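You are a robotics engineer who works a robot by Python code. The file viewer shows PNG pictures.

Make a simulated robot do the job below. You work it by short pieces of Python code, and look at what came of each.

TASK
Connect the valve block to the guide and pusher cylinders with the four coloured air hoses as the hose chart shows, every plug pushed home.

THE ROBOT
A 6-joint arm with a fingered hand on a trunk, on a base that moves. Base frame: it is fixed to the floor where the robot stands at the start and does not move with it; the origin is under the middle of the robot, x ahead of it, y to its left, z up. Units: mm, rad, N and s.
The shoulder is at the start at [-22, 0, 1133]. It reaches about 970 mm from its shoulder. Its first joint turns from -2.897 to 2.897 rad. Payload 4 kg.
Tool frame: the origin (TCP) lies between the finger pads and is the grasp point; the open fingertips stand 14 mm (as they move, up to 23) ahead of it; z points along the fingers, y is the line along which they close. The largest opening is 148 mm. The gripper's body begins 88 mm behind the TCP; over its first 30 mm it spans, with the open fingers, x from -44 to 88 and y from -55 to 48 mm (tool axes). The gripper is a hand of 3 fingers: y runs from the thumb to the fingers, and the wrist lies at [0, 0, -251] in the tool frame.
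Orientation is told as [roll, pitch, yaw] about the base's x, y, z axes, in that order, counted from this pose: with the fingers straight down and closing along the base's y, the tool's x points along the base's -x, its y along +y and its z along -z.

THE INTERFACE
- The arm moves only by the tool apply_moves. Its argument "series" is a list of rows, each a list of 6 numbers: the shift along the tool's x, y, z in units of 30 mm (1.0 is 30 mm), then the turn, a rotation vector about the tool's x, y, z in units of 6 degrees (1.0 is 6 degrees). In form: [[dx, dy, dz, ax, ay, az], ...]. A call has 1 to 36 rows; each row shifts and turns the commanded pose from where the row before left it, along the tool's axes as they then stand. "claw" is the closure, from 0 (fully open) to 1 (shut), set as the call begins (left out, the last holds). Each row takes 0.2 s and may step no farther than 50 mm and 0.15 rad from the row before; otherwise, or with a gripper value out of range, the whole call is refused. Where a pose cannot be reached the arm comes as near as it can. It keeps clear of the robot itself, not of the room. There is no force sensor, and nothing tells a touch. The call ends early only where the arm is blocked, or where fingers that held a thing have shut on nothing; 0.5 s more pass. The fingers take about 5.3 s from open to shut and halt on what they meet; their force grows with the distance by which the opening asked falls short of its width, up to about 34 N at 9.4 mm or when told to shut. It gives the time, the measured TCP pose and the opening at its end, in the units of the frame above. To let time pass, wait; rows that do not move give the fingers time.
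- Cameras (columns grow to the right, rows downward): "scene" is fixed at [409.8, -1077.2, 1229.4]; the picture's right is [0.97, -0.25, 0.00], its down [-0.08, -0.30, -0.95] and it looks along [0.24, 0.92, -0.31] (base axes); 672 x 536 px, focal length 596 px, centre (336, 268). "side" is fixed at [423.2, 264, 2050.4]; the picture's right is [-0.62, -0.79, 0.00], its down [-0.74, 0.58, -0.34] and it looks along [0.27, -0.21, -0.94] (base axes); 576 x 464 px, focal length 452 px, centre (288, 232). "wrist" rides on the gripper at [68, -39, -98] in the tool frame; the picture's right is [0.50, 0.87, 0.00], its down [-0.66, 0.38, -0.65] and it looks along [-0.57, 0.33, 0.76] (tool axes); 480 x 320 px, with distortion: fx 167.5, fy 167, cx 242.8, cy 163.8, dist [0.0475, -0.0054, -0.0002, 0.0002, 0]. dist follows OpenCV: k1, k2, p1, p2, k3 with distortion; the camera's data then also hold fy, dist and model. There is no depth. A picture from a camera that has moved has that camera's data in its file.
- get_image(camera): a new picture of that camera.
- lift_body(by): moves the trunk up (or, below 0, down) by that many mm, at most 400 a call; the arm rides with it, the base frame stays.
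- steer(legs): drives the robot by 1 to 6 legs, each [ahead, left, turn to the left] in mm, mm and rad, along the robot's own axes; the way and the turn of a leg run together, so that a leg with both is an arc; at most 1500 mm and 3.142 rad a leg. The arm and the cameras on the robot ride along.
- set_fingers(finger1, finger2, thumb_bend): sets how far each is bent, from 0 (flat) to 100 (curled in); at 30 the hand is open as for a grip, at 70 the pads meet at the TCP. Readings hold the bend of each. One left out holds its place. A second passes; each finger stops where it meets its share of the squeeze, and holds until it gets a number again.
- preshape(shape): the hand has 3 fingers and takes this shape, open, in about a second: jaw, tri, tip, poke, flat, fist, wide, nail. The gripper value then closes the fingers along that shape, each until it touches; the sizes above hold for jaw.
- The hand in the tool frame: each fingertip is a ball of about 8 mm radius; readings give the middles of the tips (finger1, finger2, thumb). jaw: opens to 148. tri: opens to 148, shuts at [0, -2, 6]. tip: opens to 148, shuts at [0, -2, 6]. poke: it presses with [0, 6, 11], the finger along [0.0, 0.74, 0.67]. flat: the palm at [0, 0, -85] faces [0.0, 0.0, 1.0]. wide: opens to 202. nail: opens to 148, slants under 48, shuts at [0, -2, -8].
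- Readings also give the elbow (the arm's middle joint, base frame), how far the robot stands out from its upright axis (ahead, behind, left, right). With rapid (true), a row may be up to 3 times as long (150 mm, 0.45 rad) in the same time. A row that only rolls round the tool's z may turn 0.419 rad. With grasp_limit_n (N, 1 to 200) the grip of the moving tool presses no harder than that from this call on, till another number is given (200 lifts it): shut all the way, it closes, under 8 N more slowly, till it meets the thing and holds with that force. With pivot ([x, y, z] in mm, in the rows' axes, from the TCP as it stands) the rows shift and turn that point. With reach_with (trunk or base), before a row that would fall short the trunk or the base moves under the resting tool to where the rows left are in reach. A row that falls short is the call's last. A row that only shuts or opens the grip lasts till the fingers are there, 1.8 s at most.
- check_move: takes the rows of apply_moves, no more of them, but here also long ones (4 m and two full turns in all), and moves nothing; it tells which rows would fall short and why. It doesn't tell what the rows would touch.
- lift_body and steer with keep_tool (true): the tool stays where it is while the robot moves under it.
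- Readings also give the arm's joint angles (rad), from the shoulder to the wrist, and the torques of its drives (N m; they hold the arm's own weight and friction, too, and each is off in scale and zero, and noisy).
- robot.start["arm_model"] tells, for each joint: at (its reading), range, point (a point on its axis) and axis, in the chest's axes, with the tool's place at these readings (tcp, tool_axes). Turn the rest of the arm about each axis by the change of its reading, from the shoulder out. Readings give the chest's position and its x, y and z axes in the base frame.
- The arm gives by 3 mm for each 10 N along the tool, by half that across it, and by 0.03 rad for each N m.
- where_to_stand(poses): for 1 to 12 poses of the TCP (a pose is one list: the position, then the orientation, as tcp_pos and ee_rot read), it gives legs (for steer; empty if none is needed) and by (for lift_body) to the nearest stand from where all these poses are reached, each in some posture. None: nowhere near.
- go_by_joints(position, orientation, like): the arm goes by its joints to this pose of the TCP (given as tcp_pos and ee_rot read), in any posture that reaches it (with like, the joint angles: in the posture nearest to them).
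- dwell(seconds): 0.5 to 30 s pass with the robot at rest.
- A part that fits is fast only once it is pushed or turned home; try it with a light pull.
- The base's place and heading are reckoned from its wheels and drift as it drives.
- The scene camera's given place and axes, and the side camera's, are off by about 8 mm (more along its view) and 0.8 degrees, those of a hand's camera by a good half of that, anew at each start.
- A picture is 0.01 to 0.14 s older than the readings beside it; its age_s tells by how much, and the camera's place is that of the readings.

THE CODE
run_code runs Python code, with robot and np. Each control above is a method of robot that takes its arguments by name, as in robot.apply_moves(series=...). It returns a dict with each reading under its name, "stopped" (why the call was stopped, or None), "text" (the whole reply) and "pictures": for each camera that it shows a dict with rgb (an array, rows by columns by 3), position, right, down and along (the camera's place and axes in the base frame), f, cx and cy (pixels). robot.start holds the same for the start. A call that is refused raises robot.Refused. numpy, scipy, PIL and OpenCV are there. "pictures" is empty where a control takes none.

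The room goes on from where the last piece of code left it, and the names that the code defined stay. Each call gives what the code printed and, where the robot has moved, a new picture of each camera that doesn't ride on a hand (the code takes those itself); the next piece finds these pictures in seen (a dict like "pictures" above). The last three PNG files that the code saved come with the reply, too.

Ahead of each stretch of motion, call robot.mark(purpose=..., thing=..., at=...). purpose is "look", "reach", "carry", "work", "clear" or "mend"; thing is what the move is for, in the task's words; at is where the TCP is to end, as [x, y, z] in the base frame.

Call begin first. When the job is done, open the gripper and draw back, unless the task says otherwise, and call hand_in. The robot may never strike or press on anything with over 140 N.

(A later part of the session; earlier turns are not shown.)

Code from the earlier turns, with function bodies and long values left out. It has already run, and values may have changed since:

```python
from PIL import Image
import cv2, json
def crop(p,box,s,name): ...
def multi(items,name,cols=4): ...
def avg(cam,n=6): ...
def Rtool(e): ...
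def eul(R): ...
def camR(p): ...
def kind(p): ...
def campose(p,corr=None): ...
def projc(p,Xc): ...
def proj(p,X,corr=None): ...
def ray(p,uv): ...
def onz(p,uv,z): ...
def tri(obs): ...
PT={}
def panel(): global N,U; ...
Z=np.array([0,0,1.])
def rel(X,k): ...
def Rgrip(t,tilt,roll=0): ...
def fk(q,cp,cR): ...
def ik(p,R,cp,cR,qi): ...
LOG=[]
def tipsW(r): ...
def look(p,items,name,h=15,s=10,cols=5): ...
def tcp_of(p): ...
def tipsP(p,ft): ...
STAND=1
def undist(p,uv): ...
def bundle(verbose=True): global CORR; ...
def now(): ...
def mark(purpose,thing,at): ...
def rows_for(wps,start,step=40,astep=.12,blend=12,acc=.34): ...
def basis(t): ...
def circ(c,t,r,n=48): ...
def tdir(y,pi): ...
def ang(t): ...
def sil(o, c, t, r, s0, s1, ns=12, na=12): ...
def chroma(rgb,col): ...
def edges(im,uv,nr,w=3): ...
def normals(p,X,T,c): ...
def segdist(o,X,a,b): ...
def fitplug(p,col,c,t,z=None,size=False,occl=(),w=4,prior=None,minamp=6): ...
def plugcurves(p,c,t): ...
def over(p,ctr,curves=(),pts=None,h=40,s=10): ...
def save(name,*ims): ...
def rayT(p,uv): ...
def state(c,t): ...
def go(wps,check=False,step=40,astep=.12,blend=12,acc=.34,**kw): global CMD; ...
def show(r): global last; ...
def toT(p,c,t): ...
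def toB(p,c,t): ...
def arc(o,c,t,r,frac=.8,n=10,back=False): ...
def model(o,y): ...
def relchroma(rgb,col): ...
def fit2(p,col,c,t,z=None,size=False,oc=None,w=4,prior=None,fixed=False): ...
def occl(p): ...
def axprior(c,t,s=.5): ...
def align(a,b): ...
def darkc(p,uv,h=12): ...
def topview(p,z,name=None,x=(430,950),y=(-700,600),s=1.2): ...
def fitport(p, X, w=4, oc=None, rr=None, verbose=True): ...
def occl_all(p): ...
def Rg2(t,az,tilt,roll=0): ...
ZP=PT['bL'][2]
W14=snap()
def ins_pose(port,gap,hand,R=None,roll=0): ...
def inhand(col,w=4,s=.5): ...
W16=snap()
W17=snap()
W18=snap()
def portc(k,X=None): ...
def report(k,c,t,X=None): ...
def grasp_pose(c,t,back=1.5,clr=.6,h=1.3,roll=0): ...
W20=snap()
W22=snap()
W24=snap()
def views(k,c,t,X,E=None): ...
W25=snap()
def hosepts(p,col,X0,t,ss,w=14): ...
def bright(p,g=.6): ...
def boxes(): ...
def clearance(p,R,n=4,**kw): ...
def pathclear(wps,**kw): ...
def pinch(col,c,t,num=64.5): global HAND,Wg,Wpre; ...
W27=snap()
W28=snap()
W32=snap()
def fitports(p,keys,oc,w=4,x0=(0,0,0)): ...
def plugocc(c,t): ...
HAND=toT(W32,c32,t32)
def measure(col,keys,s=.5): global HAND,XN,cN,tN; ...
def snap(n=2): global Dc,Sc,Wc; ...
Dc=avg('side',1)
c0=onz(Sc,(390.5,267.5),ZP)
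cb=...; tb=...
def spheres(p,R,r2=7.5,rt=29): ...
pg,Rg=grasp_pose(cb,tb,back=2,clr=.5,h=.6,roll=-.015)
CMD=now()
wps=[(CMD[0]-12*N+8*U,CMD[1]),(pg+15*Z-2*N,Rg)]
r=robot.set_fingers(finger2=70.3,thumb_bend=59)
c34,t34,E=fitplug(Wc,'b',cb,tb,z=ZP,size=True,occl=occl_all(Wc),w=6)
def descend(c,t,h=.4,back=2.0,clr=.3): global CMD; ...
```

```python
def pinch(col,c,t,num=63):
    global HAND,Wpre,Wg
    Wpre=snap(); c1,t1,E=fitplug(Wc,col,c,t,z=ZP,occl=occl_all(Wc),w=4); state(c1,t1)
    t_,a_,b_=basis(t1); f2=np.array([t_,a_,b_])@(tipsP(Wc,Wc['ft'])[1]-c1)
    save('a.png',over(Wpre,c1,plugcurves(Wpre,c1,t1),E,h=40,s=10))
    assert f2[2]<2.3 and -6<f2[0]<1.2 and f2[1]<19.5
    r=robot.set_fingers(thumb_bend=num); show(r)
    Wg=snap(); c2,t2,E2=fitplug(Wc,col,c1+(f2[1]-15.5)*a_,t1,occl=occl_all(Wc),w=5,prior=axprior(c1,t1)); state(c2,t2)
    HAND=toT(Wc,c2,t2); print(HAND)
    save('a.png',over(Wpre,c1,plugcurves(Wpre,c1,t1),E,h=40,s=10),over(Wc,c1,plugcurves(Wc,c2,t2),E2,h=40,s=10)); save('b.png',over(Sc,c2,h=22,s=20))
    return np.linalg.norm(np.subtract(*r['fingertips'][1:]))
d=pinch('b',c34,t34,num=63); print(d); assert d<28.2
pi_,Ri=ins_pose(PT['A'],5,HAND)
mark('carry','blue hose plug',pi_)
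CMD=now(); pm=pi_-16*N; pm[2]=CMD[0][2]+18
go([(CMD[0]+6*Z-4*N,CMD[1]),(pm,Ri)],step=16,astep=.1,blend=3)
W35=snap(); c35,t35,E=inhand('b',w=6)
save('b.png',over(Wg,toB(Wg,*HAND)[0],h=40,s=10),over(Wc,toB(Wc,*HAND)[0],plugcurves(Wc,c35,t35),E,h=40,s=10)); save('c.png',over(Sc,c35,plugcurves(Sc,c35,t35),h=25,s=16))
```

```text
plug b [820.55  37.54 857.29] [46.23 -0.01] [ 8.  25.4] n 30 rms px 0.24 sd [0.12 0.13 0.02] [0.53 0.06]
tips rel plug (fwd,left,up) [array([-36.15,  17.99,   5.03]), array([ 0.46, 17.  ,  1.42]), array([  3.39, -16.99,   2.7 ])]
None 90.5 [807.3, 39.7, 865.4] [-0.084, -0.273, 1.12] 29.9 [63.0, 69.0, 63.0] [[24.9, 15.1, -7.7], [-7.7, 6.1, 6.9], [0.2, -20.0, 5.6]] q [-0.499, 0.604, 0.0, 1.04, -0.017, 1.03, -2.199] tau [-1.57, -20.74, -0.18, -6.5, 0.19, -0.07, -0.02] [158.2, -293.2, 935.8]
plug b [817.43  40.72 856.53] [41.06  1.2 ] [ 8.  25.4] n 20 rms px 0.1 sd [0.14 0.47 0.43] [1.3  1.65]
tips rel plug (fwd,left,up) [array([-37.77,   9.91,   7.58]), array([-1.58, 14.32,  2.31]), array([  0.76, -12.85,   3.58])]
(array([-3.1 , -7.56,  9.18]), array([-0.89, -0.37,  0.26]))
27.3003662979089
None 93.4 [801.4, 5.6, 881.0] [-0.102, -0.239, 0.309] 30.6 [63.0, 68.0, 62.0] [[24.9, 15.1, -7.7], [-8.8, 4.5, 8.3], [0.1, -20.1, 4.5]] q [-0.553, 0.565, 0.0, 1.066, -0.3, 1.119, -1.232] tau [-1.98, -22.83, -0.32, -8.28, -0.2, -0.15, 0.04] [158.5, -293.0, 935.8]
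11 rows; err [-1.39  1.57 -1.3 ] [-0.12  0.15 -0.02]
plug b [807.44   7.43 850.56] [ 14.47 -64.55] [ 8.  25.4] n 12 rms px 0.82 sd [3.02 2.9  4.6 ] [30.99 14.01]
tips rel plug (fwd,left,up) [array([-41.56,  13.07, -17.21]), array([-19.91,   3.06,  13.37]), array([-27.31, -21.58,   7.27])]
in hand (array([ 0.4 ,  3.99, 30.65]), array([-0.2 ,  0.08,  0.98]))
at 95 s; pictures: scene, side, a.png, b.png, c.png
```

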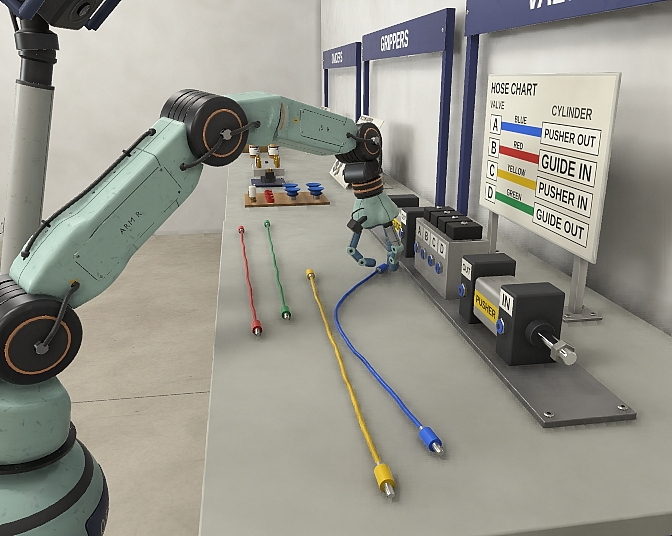

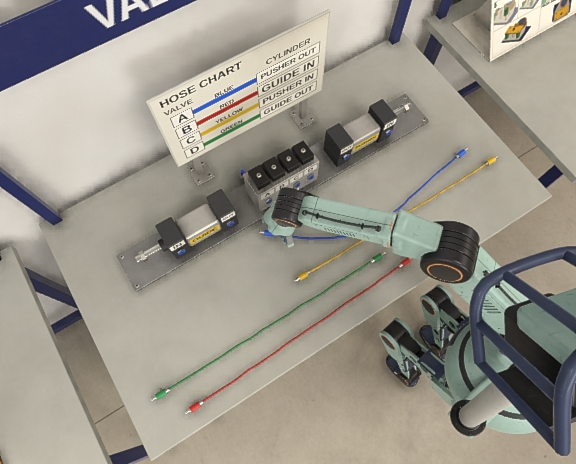

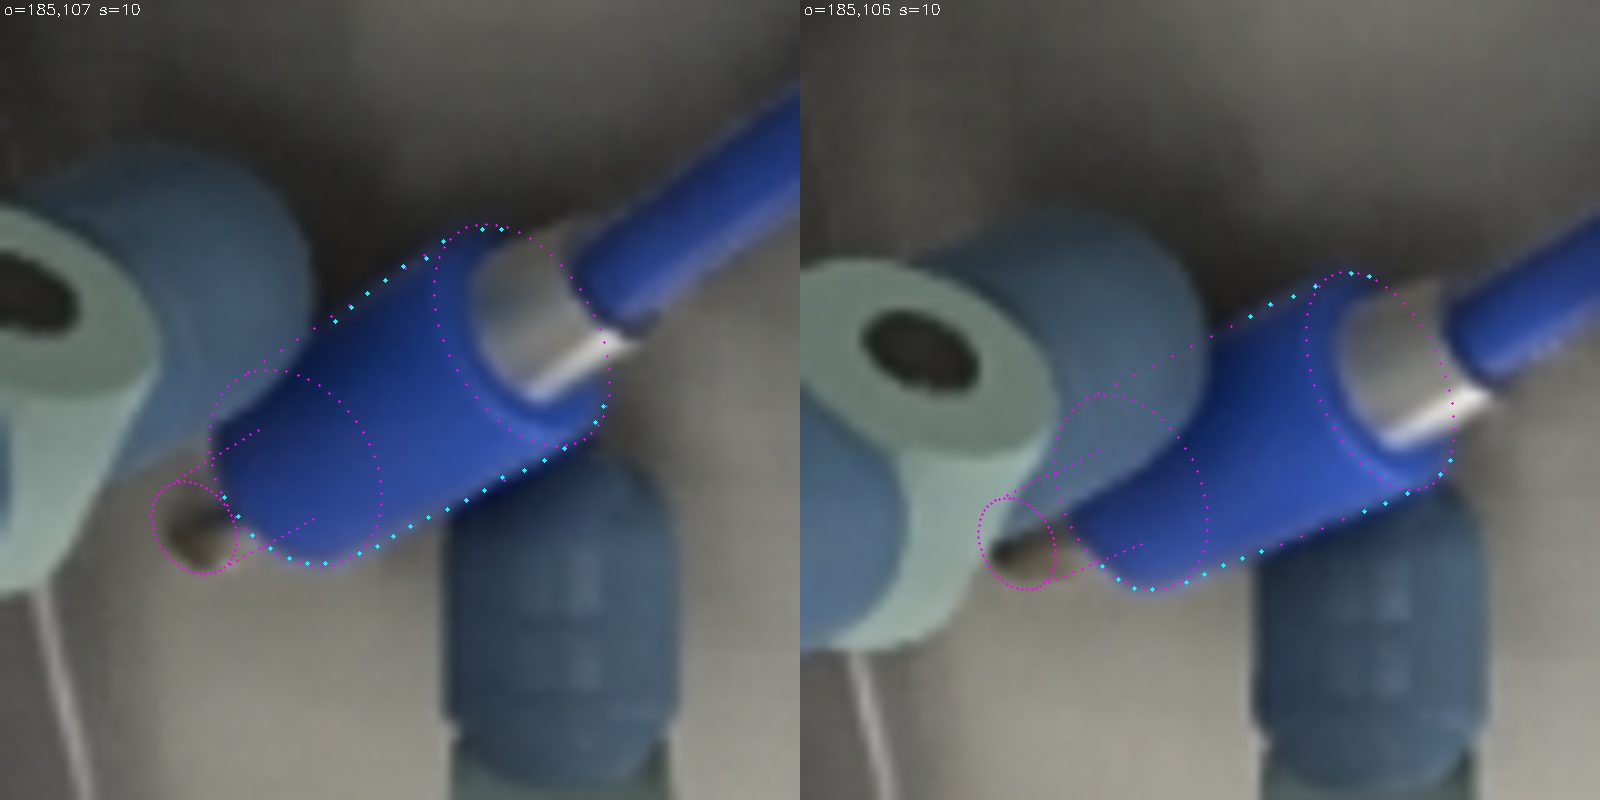

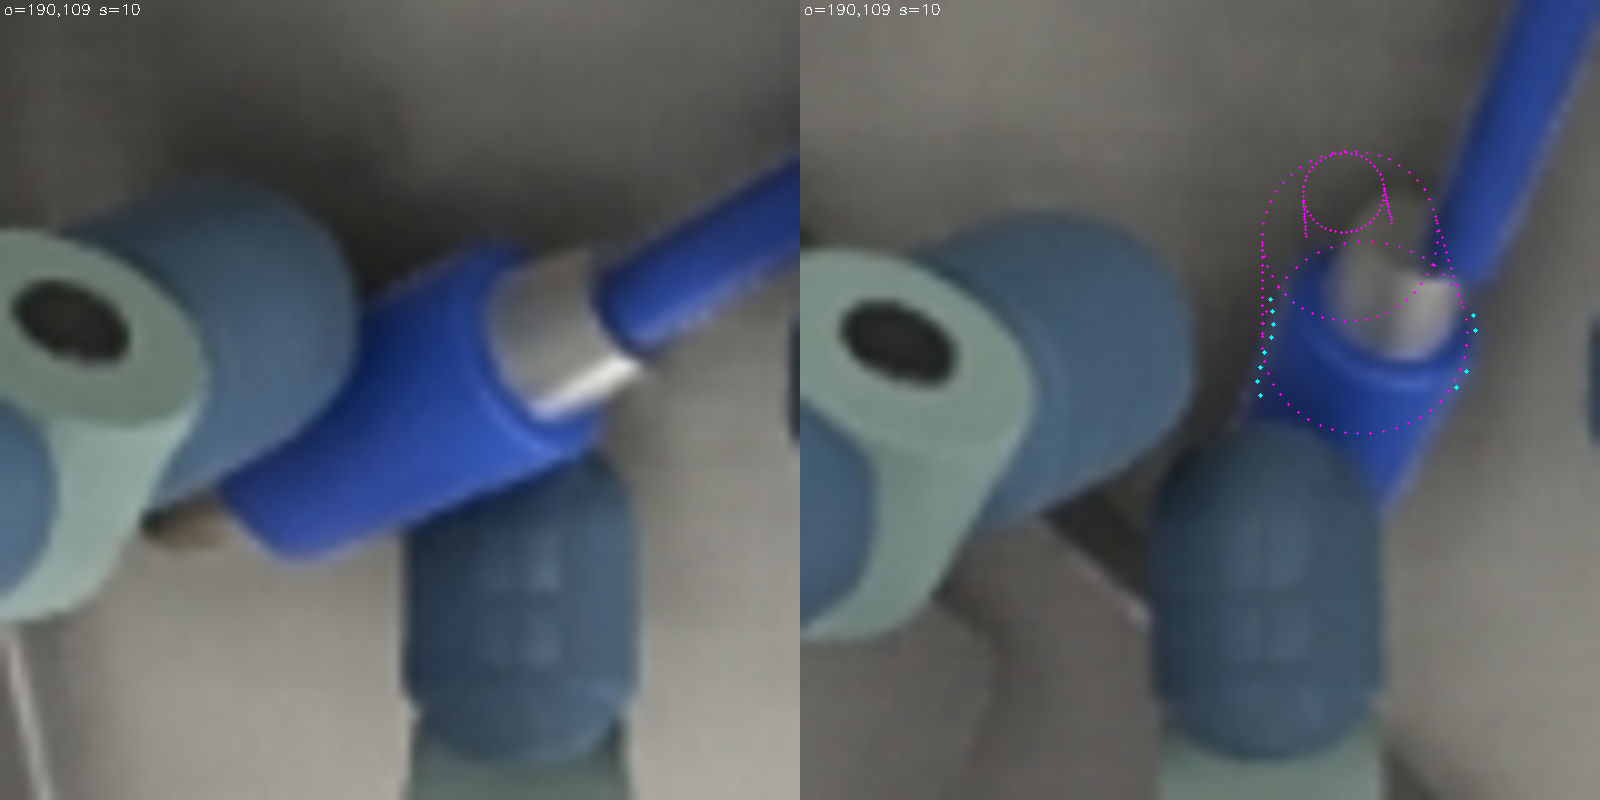

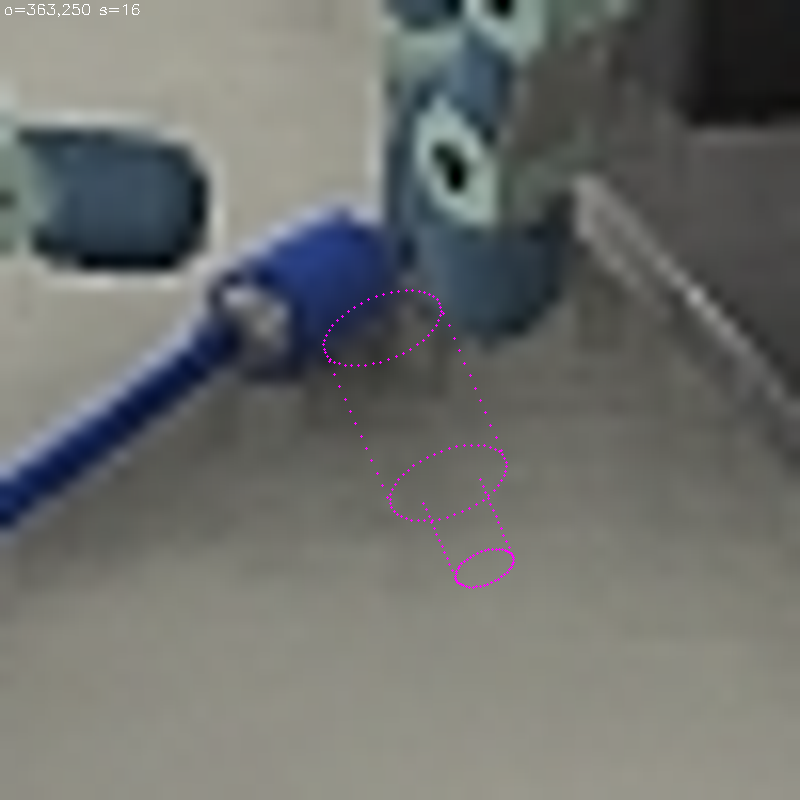

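```python
ws=[('W20 free',W20),('W22 hold',W22),('W24 hold',W24),('W32 hold',W32),('Wg',Wg),('W35 lost',W35),('W17 lost',W17),('W28',W28)]
def cr(w,box,s,lab):
    a=np.array(Image.fromarray(bright(w,.8)['rgb']).crop(box).resize(((box[2]-box[0])*s,(box[3]-box[1])*s),Image.BICUBIC)); cv2.putText(a,lab,(3,14),0,0.5,(255,255,255),1); return a
ims=[cr(w,(220,145,262,320),5,n) for n,w in ws]
for a in ims: a[:,107]=(255,0,255)
save('a.png',*ims)
for (nm,w),g in zip(ws+[('W16',W16),('W18',W18),('W25',W25),('W27',W27),('W14',W14)],[[(177,133),(103,154)],[(189,139),(113,154)],[(188,138),(113,154)],[(193,138),(130,157)],[(197,141),(132,157)],[(200,143),(135,158)],[(203,143),(138,158)],[(203,143),(140,158)],[(202,143),(139,158)],[(204,143),(142,158)],[(193,141),(122,155)],[(197,139),(138,158)],[(187,137),(118,156)]]):
    out=[]
    for uv,off,h in zip(g,(9.2,10),(9,18)):
        c,a=darkc(w,uv,h); o,d=rayT(w,c); X=o+d*(off-o[0])/d[0]; out.append(np.array([-X[1],X[2]]))
    dip,pip=out; tip=np.array([-w['ft'][2][1],w['ft'][2][2]]); sl=lambda a,b:np.degrees(np.arctan2(a[0]-b[0],b[1]-a[1]))
    print(nm,'dip',dip,'pip',pip,'tip',tip,'slants %.1f %.1f %.1f'%(sl([38,-85],pip),sl(pip,dip),sl(dip,tip)))
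snap(); crop(Wc,(0,0,480,320),3,'b.png')
```

```text
W20 free dip [ 42.51 -14.73] pip [ 59.37 -43.79] tip [34.2  5.2] slants -27.4 30.1 22.6
W22 hold dip [ 36.69 -15.1 ] pip [ 56.21 -42.39] tip [25.   4.7] slants -23.1 35.6 30.6
W24 hold dip [ 37.01 -15.1 ] pip [ 56.32 -42.5 ] tip [25.   4.7] slants -23.3 35.2 31.2
W32 hold dip [ 34.7  -13.44] pip [ 53.25 -41.37] tip [24.8  7. ] slants -19.3 33.6 25.8
Wg dip [ 32.32 -14.32] pip [ 52.5  -41.11] tip [20.   5.6] slants -18.3 37.0 31.7
W35 lost dip [ 30.64 -15.06] pip [ 51.91 -40.95] tip [20.1  4.5] slants -17.5 39.4 28.3
W17 lost dip [ 29.02 -14.08] pip [ 49.73 -40.42] tip [18.9  4.8] slants -14.7 38.2 28.2
W28 dip [ 29.19 -14.41] pip [ 50.28 -40.48] tip [17.4  4.1] slants -15.4 39.0 32.5
W16 dip [ 29.73 -14.27] pip [ 50.4  -40.59] tip [18.1  4.7] slants -15.6 38.1 31.5
W18 dip [ 28.59 -13.67] pip [ 49.02 -40.23] tip [17.3  5.9] slants -13.8 37.6 30.0
W25 dip [ 33.97 -15.79] pip [ 54.89 -41.96] tip [20.5  3.3] slants -21.4 38.6 35.2
W27 dip [ 32.54 -12.61] pip [ 51.01 -40.7 ] tip [23.2  8.2] slants -16.4 33.3 24.2
W14 dip [ 38.01 -14.23] pip [ 56.26 -42.41] tip [28.   5.4] slants -23.2 32.9 27.0
at 95 s; pictures: a.png, b.png
```

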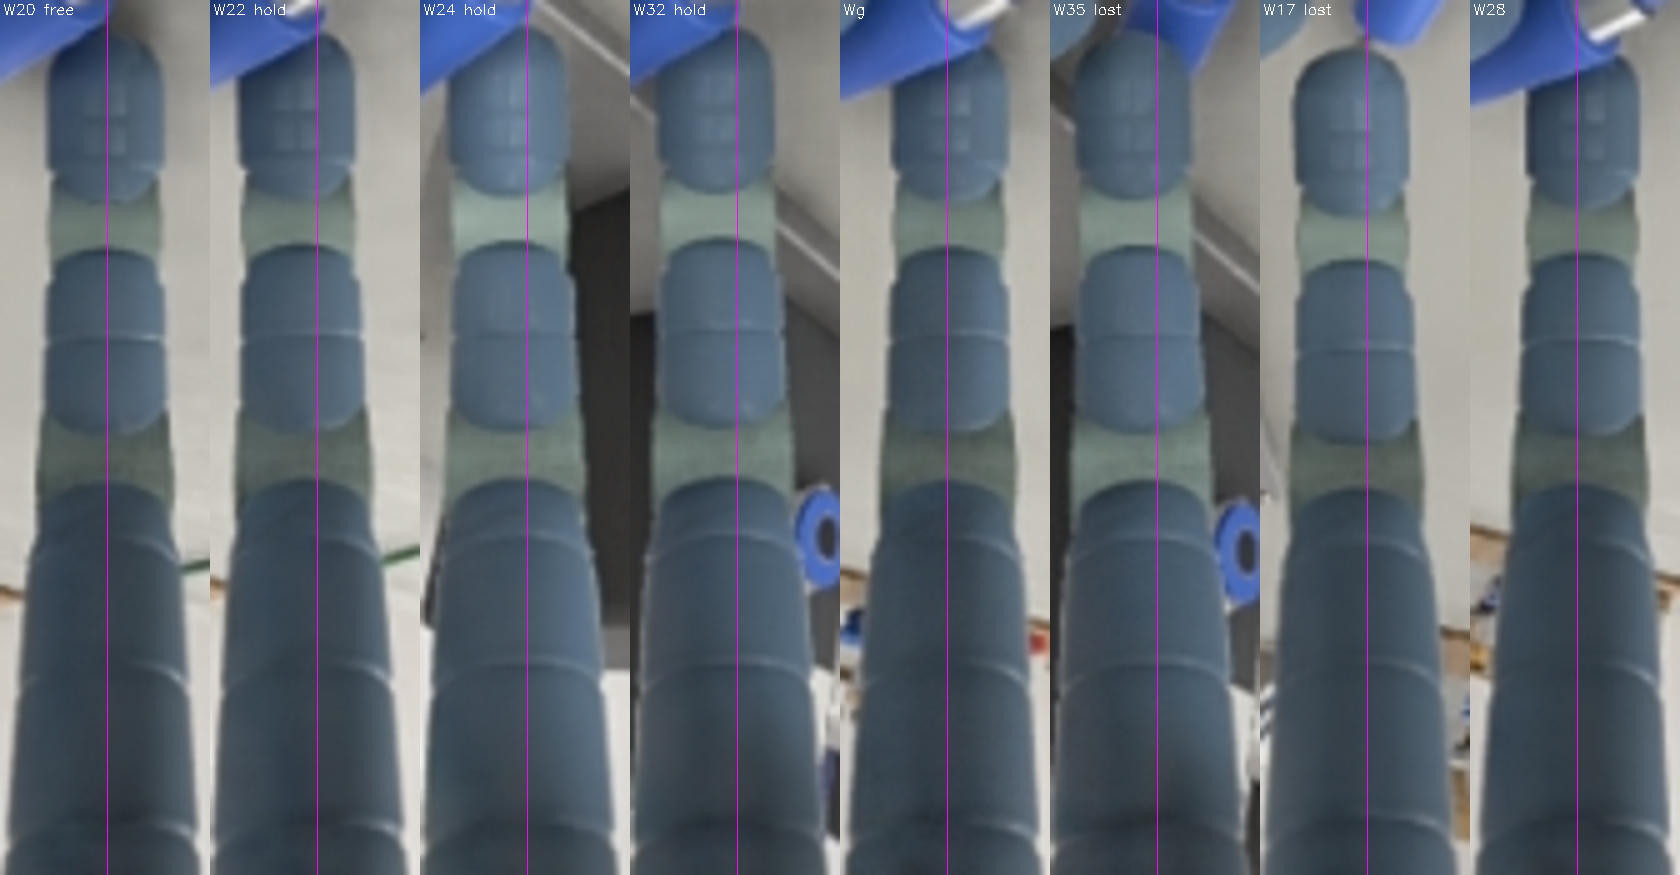

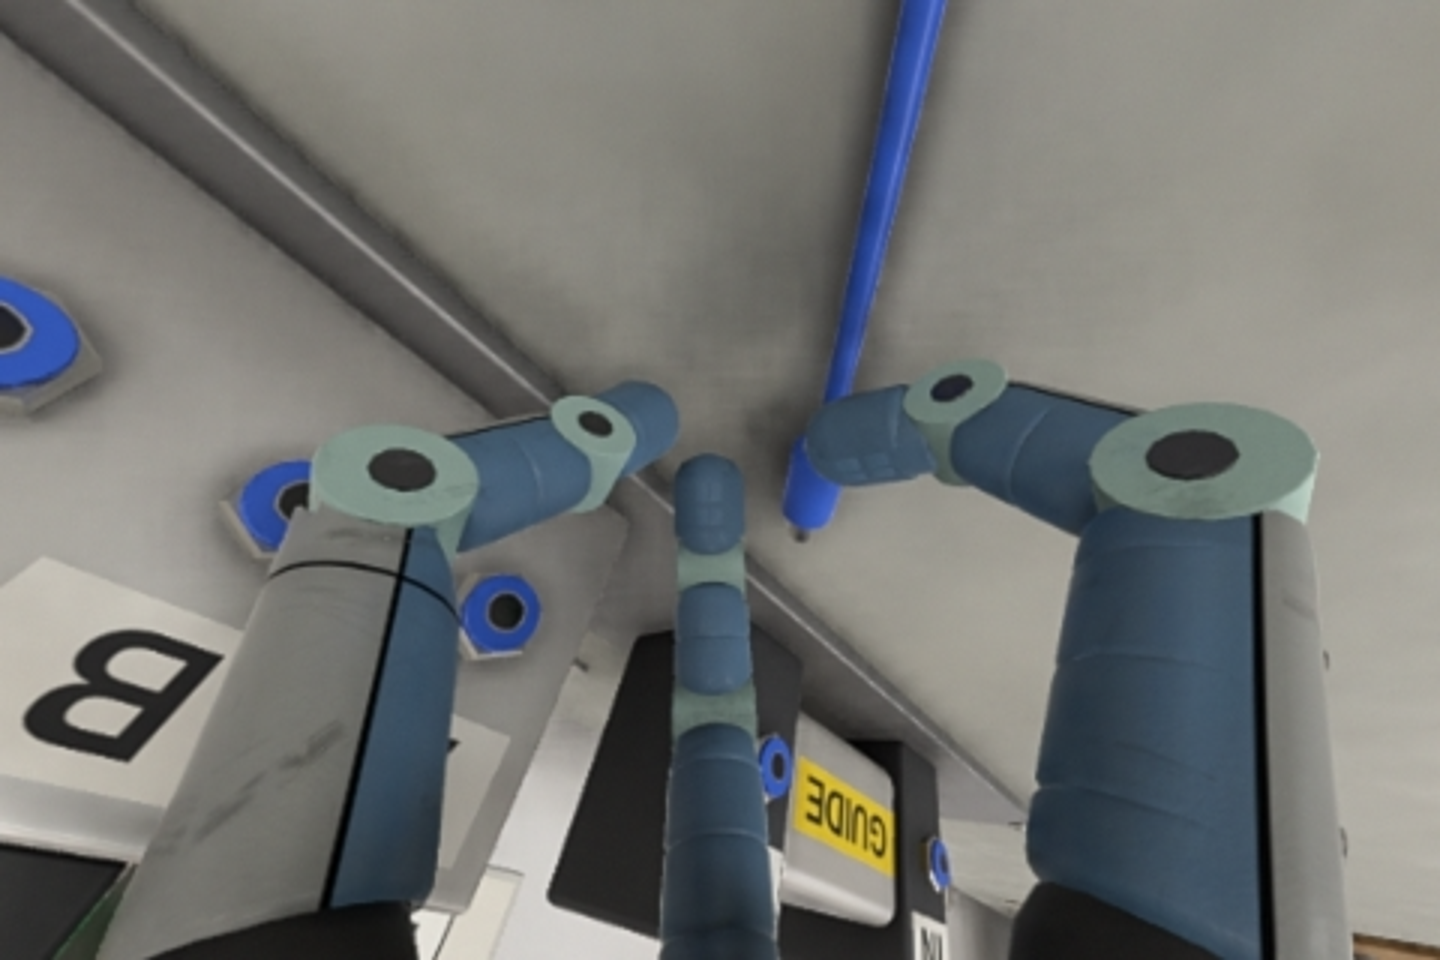

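```python
def occl_all(p):
    t,R=tcp_of(p); out=[]
    for i,(f,az) in enumerate(zip(p['ft'],(30,150,270))):
        e=np.array([np.cos(np.radians(az)),np.sin(np.radians(az)),0]); f=np.array(f); r=f@e
        if f[2]<-4: dip=e*(r+21)+[0,0,-14]; pip=e*(42+.7*r)+[0,0,-45]
        elif i==2: dip=e*(14.5+.82*r)+[0,0,-14.3]; pip=e*(38.5+.62*r)+[0,0,-36.4-.21*r]
        else: dip=e*(20+.667*r)+[0,0,-6.1-.25*r]; pip=e*(34+.727*r)+[0,0,-36.4-.21*r]
        base=e*38+[0,0,-85]; f=f+1.5*e+[0,0,1]
        out+=[(t+R@f,t+R@dip,9.3),(t+R@dip,t+R@dip,12.5),(t+R@dip,t+R@pip,10),(t+R@pip,t+R@base,12)]
    return out
c0=onz(Wc,(812/3,478/3),ZP); t0=(onz(Wc,(800/3,533/3),ZP)-onz(Wc,(840/3,395/3),ZP)); t0/=np.linalg.norm(t0); print(c0,np.degrees(ang(t0)))
cb,tb,E=fitplug(Wc,'b',c0,t0,z=ZP,occl=occl_all(Wc),w=4); fitplug(Sc,'b',cb,tb,z=ZP,w=2)
tb=(tb+t0)/2
pg,Rg=grasp_pose(cb,tb,back=3,clr=.5,h=1,roll=-.03); print(pg,clearance(pg,Rg,rt=33))
CMD=now(); wps=[(CMD[0]+5*Z+10*U,CMD[1]),(pg+17*Z,Rg)]; print(pathclear(wps,rt=33)); assert pathclear(wps,rt=33)[0]>1.5 and clearance(pg,Rg,rt=33)[0][0]>0
mark('mend','blue hose plug',pg)
r=robot.set_fingers(finger2=70.3,thumb_bend=57); show(r)
go(wps,astep=.1,step=25,blend=6,grasp_limit_n=15)
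W36=snap(); c36,t36,E=fitplug(Wc,'b',cb,tb,z=ZP,size=True,occl=occl_all(Wc),w=6); state(c36,t36)
save('a.png',over(Wc,c36,plugcurves(Wc,c36,t36),E,h=50,s=8),over(Sc,cb+15*Z+10*N,h=28,s=14))
```

```text
[800.69  34.49 857.29] [42.84  0.  ]
plug b [800.98  36.09 857.29] [43.85 -0.  ] [ 8.  25.4] n 33 rms px 0.15 sd [0.14 0.13 0.02] [0.49 0.06]
plug b [800.48  35.59 857.29] [45.9  0. ] [ 8.  25.4] n 38 rms px 0.21 sd [0.39 0.56 0.02] [1.54 0.06]
[786.21  37.61 862.88] [(20.7, 'Tpip', 'A'), (27.2, 'Ttip', 'plate'), (28.6, 'Tdip', 'plate'), (30.5, 'Tpip', 'valve')]
(21.2, 'Tpip', 'A')
None 96.0 [801.4, 5.7, 881.1] [-0.102, -0.241, 0.31] 41.1 [63.0, 70.0, 55.0] [[24.9, 15.1, -7.7], [-7.1, 3.4, 6.2], [0.5, -33.7, 5.0]] q [-0.555, 0.565, 0.0, 1.066, -0.3, 1.119, -1.234] tau [-1.64, -22.59, -0.23, -8.09, -0.2, -0.2, -0.01] [158.5, -293.0, 935.8]
None 98.3 [789.6, 36.2, 880.1] [-0.11, -0.258, 1.052] 41.4 [63.0, 70.0, 55.0] [[24.9, 15.1, -7.7], [-7.1, 3.4, 6.2], [-0.6, -34.2, 6.5]] q [-0.532, 0.525, 0.0, 1.143, -0.093, 1.0, -2.061] tau [-1.32, -21.95, -0.16, -8.15, 0.08, -0.25, -0.02] [158.5, -292.9, 935.8]
10 rows; err [ 3.29 -1.28 -1.05] [-0.18 -0.27 -0.26]
plug b [802.08  36.69 857.29] [43.4 -0. ] [ 7.92 25.39] n 40 rms px 0.12 sd [0.1  0.11 0.02] [0.4  0.06]
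tips rel plug (fwd,left,up) [array([-38.47,  16.17,  20.89]), array([-1.98, 13.41, 17.03]), array([  1.84, -24.5 ,  19.23])]
at 98 s; pictures: scene, side, a.png
```

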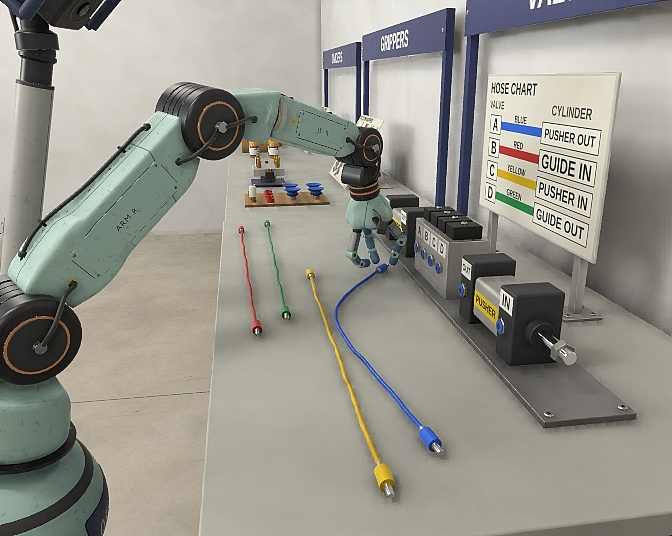

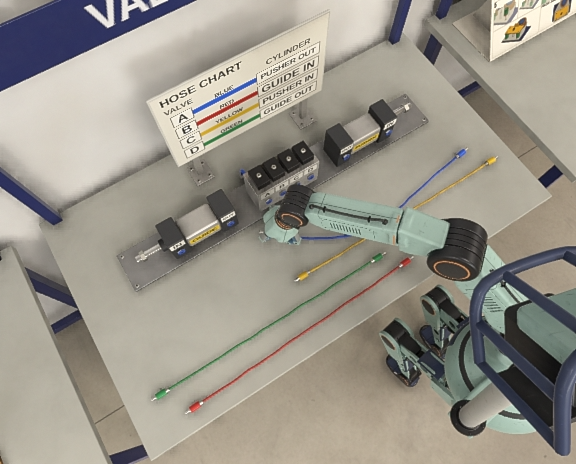

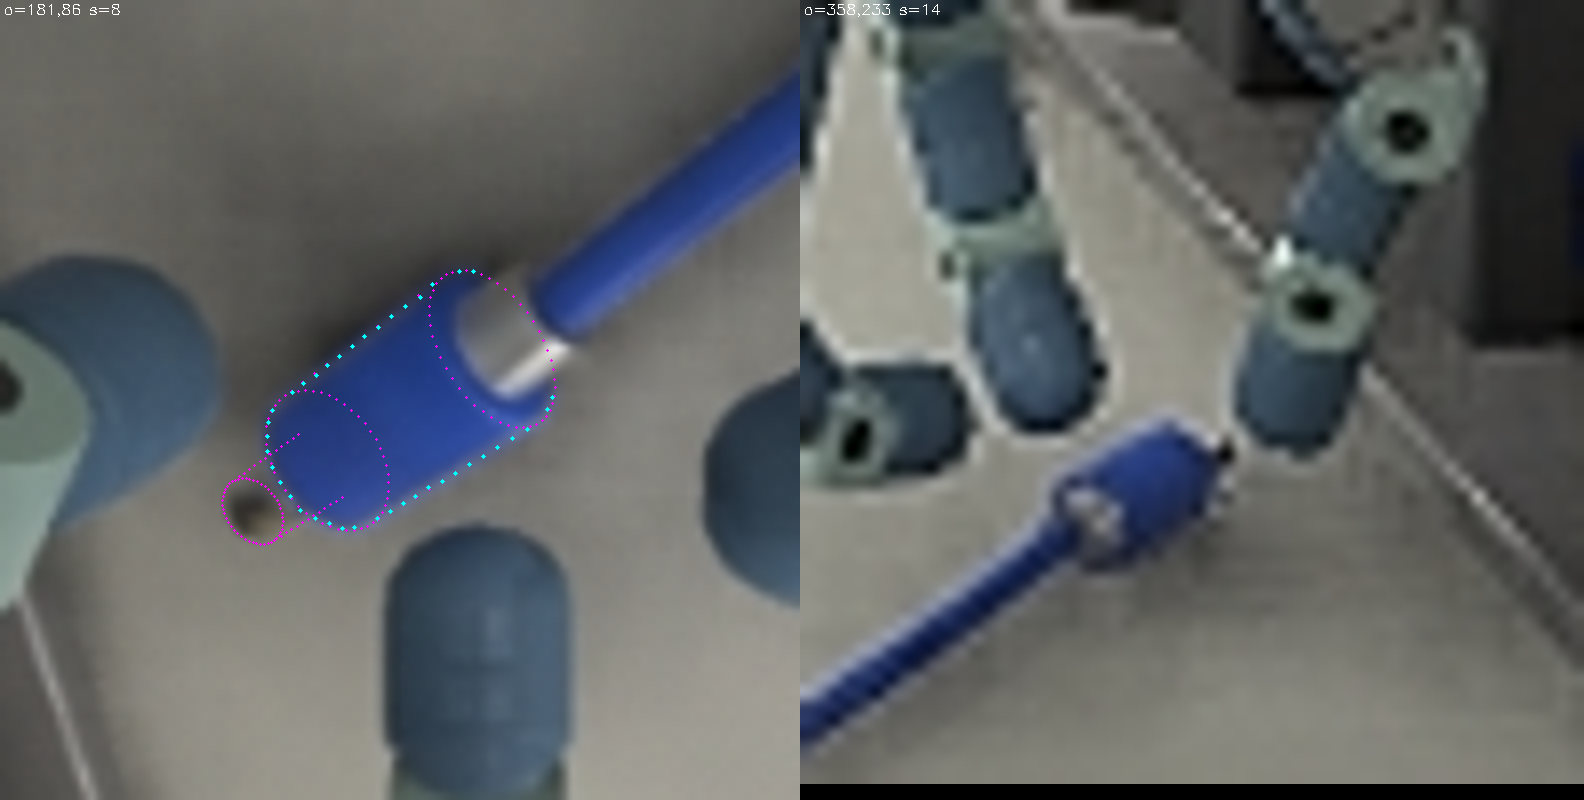

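```python
import inspect
import time
snap()
from PIL import Image
Image.fromarray(np.uint8(Wc['rgb'])).resize((1440,960),Image.LANCZOS).save('a.png')
Image.fromarray(np.uint8(Sc['rgb'])).resize((1344,1072),Image.LANCZOS).save('b.png')
print(robot.start['text'])
```

```text
time_s: 0.0
tcp_pos: [345.6, 16.9, 1221.5]
ee_rot: [-0.001, 0.001, 0.0]
grip_width: 147.9
shape: jaw
bend: [30.0, 30.0, 30.0]
fingertips: [[70.9, 41.2, 6.6], [-70.8, 40.8, 5.7], [0.4, -81.9, 7.1]]
joint angles: [-0.052, -0.168, 0.0, 1.827, -0.007, 1.356, -1.517]
joint torques: [0.5, -8.54, -0.32, -7.86, -0.03, -0.05, -0.01]
elbow: [1.6, -0.9, 1507.7]
trunk travel left (down, up): [-282.0, 35.0]
robot x, y, heading: [0.3, 0.0, -0.001]
stands out: [428.0, 273.0, 356.0, 260.0]
chest position: [-50.9, -0.2, 1137.0]
chest axes: [[0.9922, 0.0, -0.1245], [0.0, 1.0, 0.0], [0.1245, 0.0, 0.9922]]
at 98 s; pictures: a.png, b.png
```

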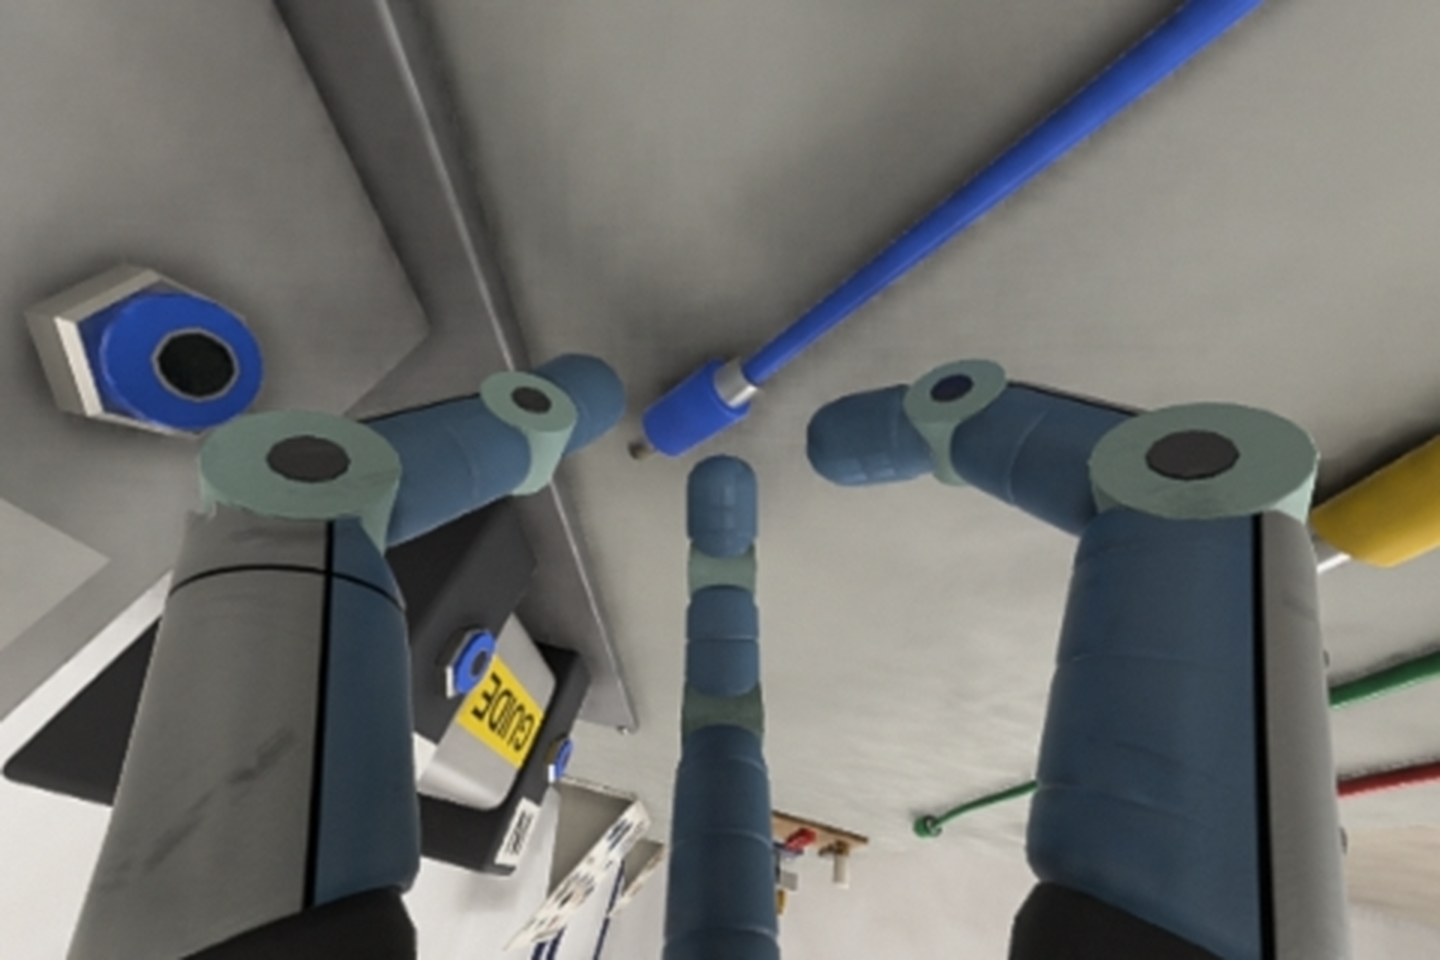

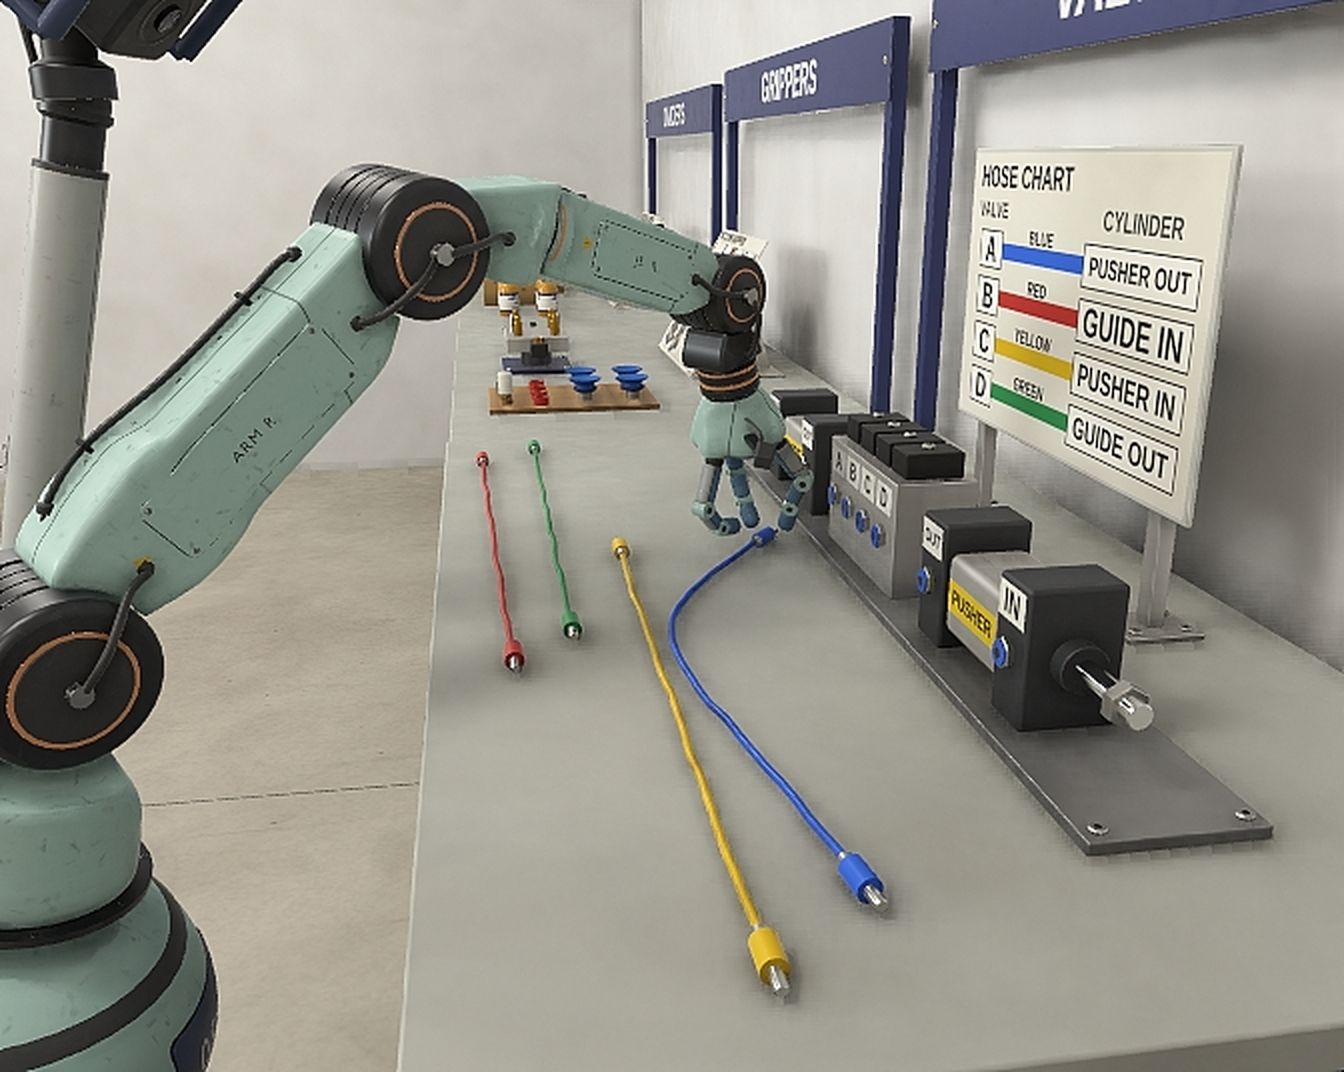

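```python
for i,l in enumerate(LOG):
    ft=np.array(l['fingertips'])
    print(i,l['time_s'],l['tcp_pos'],l.get('shape'),l['grip_width'],l['bend'],ft[0],ft[1],ft[2],round(np.linalg.norm(ft[1]-ft[2]),1),l['stopped'])
print(last['text'])
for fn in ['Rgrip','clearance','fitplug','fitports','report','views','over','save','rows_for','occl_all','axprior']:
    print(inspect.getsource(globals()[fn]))
```

```text
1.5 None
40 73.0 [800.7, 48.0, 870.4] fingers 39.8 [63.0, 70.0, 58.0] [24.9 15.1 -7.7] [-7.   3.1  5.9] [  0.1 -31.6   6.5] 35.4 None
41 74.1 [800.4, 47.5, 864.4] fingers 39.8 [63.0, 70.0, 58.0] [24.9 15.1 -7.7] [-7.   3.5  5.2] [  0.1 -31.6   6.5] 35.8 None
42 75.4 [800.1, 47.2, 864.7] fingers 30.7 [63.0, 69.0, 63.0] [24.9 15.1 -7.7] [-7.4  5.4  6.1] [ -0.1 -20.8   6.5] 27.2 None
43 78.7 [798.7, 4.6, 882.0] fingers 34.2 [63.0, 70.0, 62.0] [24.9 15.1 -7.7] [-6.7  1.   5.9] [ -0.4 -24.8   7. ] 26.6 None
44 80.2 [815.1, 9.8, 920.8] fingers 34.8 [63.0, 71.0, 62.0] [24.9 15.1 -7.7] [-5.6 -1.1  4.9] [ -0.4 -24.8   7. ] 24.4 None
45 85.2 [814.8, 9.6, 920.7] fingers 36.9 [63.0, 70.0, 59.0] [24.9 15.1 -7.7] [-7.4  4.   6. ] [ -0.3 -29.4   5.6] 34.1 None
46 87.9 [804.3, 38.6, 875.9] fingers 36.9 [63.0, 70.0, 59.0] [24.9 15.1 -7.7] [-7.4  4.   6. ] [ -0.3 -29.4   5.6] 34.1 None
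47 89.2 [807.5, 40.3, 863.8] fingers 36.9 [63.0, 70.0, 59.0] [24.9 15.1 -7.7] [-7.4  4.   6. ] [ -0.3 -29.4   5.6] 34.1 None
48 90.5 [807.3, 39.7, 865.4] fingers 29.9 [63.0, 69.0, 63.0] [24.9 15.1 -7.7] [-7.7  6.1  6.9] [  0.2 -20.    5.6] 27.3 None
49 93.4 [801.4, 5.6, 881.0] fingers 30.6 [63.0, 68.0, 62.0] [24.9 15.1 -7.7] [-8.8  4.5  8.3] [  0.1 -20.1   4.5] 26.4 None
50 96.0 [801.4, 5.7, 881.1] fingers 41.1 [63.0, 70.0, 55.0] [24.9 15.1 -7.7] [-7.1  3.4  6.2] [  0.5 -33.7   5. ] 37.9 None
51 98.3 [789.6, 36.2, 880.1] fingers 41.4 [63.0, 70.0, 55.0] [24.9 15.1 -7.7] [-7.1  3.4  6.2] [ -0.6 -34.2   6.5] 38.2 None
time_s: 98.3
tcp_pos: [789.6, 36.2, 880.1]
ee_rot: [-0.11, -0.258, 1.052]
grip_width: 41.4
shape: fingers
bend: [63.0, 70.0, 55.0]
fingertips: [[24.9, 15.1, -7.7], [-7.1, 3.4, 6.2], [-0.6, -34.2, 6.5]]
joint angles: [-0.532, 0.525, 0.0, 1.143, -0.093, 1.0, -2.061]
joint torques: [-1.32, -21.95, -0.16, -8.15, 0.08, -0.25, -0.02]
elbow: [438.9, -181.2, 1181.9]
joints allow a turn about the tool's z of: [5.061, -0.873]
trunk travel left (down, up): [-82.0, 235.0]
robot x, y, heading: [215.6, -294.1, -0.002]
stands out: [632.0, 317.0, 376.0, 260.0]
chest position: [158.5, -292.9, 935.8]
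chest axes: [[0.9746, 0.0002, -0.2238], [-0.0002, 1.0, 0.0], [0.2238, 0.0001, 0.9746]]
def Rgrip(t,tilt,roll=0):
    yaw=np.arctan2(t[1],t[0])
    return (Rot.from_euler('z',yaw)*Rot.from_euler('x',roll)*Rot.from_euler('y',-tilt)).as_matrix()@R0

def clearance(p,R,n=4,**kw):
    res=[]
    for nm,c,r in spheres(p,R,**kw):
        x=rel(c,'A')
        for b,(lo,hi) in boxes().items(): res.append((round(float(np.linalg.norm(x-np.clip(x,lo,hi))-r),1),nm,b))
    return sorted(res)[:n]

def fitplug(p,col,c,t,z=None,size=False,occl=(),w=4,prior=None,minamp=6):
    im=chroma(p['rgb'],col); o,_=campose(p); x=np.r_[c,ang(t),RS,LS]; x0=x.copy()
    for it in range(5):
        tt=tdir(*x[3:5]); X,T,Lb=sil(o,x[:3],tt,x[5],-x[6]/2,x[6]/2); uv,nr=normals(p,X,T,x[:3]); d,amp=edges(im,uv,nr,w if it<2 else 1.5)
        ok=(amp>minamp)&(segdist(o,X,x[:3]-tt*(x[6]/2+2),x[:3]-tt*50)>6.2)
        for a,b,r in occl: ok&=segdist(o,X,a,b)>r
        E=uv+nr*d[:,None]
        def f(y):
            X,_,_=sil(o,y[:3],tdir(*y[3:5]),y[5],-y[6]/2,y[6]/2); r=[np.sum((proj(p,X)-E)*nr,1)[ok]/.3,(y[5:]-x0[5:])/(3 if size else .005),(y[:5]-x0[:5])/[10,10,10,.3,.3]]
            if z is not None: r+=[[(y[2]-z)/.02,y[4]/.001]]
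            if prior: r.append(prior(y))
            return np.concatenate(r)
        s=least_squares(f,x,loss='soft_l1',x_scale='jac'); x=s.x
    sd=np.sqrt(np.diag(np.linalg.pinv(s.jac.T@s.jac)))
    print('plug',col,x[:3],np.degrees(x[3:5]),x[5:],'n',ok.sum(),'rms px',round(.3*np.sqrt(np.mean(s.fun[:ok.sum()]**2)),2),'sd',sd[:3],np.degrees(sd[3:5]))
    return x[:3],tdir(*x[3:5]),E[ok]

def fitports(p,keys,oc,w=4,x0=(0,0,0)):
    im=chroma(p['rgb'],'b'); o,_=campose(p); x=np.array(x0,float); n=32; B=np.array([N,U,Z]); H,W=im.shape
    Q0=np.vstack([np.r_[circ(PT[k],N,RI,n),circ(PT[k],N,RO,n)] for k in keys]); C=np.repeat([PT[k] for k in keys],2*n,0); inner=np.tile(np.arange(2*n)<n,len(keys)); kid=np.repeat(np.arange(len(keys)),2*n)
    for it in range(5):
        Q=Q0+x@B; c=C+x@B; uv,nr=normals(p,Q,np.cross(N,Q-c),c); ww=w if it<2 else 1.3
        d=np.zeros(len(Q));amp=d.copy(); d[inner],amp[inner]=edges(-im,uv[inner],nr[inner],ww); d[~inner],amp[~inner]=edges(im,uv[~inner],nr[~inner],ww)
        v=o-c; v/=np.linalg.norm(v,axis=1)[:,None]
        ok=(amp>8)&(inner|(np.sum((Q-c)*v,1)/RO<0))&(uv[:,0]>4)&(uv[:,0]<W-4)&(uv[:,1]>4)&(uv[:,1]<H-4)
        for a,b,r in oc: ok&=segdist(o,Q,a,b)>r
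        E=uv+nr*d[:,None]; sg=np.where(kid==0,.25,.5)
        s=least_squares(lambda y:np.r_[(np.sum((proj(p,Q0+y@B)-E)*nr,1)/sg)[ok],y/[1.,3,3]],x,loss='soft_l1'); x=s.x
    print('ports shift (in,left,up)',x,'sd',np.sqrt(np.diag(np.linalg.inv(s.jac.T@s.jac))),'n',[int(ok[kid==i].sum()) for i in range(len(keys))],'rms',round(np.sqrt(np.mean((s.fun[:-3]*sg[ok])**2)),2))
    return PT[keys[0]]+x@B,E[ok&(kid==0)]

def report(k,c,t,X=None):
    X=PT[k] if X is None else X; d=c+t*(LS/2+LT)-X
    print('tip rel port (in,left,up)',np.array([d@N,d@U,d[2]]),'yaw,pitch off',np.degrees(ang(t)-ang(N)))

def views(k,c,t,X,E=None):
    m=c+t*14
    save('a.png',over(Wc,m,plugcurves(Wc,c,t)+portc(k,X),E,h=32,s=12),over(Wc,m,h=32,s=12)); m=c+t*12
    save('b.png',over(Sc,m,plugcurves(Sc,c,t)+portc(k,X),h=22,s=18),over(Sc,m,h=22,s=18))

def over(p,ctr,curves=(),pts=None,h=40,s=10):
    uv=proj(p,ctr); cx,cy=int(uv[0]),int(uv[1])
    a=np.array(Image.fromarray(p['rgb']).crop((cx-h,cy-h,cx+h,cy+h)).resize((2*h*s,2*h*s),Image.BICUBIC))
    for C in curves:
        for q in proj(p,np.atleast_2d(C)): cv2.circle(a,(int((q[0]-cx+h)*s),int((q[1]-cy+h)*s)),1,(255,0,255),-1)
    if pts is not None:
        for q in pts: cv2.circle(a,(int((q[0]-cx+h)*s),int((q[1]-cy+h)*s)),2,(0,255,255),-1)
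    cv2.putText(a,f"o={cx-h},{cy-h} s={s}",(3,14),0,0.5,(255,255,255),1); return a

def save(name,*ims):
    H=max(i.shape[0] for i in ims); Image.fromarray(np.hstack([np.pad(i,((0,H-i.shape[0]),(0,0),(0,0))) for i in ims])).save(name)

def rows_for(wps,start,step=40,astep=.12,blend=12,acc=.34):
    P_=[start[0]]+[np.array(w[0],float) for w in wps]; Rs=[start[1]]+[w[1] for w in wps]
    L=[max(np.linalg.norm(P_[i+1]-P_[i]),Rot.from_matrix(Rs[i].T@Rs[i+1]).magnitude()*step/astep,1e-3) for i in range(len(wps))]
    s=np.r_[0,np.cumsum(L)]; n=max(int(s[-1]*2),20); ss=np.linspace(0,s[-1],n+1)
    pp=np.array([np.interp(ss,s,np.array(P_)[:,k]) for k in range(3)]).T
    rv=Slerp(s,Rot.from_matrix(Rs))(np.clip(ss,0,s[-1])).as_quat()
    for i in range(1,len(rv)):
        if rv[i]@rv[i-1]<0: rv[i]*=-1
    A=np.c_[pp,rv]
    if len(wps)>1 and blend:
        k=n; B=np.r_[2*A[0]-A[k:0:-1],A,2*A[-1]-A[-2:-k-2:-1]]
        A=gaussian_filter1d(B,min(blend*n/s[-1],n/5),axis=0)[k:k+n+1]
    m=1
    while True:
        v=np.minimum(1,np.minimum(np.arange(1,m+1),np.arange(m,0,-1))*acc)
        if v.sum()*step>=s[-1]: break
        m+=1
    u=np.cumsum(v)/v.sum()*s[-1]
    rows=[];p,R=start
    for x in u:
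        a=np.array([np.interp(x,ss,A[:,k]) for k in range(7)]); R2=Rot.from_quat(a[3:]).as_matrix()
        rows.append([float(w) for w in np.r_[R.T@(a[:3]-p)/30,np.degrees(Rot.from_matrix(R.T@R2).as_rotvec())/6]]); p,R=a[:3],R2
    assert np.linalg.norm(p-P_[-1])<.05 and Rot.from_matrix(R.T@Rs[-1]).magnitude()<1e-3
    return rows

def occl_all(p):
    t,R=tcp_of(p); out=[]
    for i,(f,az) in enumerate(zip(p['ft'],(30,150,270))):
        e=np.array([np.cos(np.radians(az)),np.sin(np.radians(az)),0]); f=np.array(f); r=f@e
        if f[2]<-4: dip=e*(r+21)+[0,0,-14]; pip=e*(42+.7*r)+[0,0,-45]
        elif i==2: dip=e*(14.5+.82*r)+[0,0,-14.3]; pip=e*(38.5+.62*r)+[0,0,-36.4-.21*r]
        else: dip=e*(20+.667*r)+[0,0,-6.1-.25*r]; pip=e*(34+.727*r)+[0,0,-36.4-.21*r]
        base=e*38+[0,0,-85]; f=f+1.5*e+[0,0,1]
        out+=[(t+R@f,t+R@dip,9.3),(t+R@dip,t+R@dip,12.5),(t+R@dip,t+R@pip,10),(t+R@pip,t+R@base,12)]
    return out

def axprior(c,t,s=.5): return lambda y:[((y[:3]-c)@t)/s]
at 98 s; pictures: none, as the robot has not moved
```

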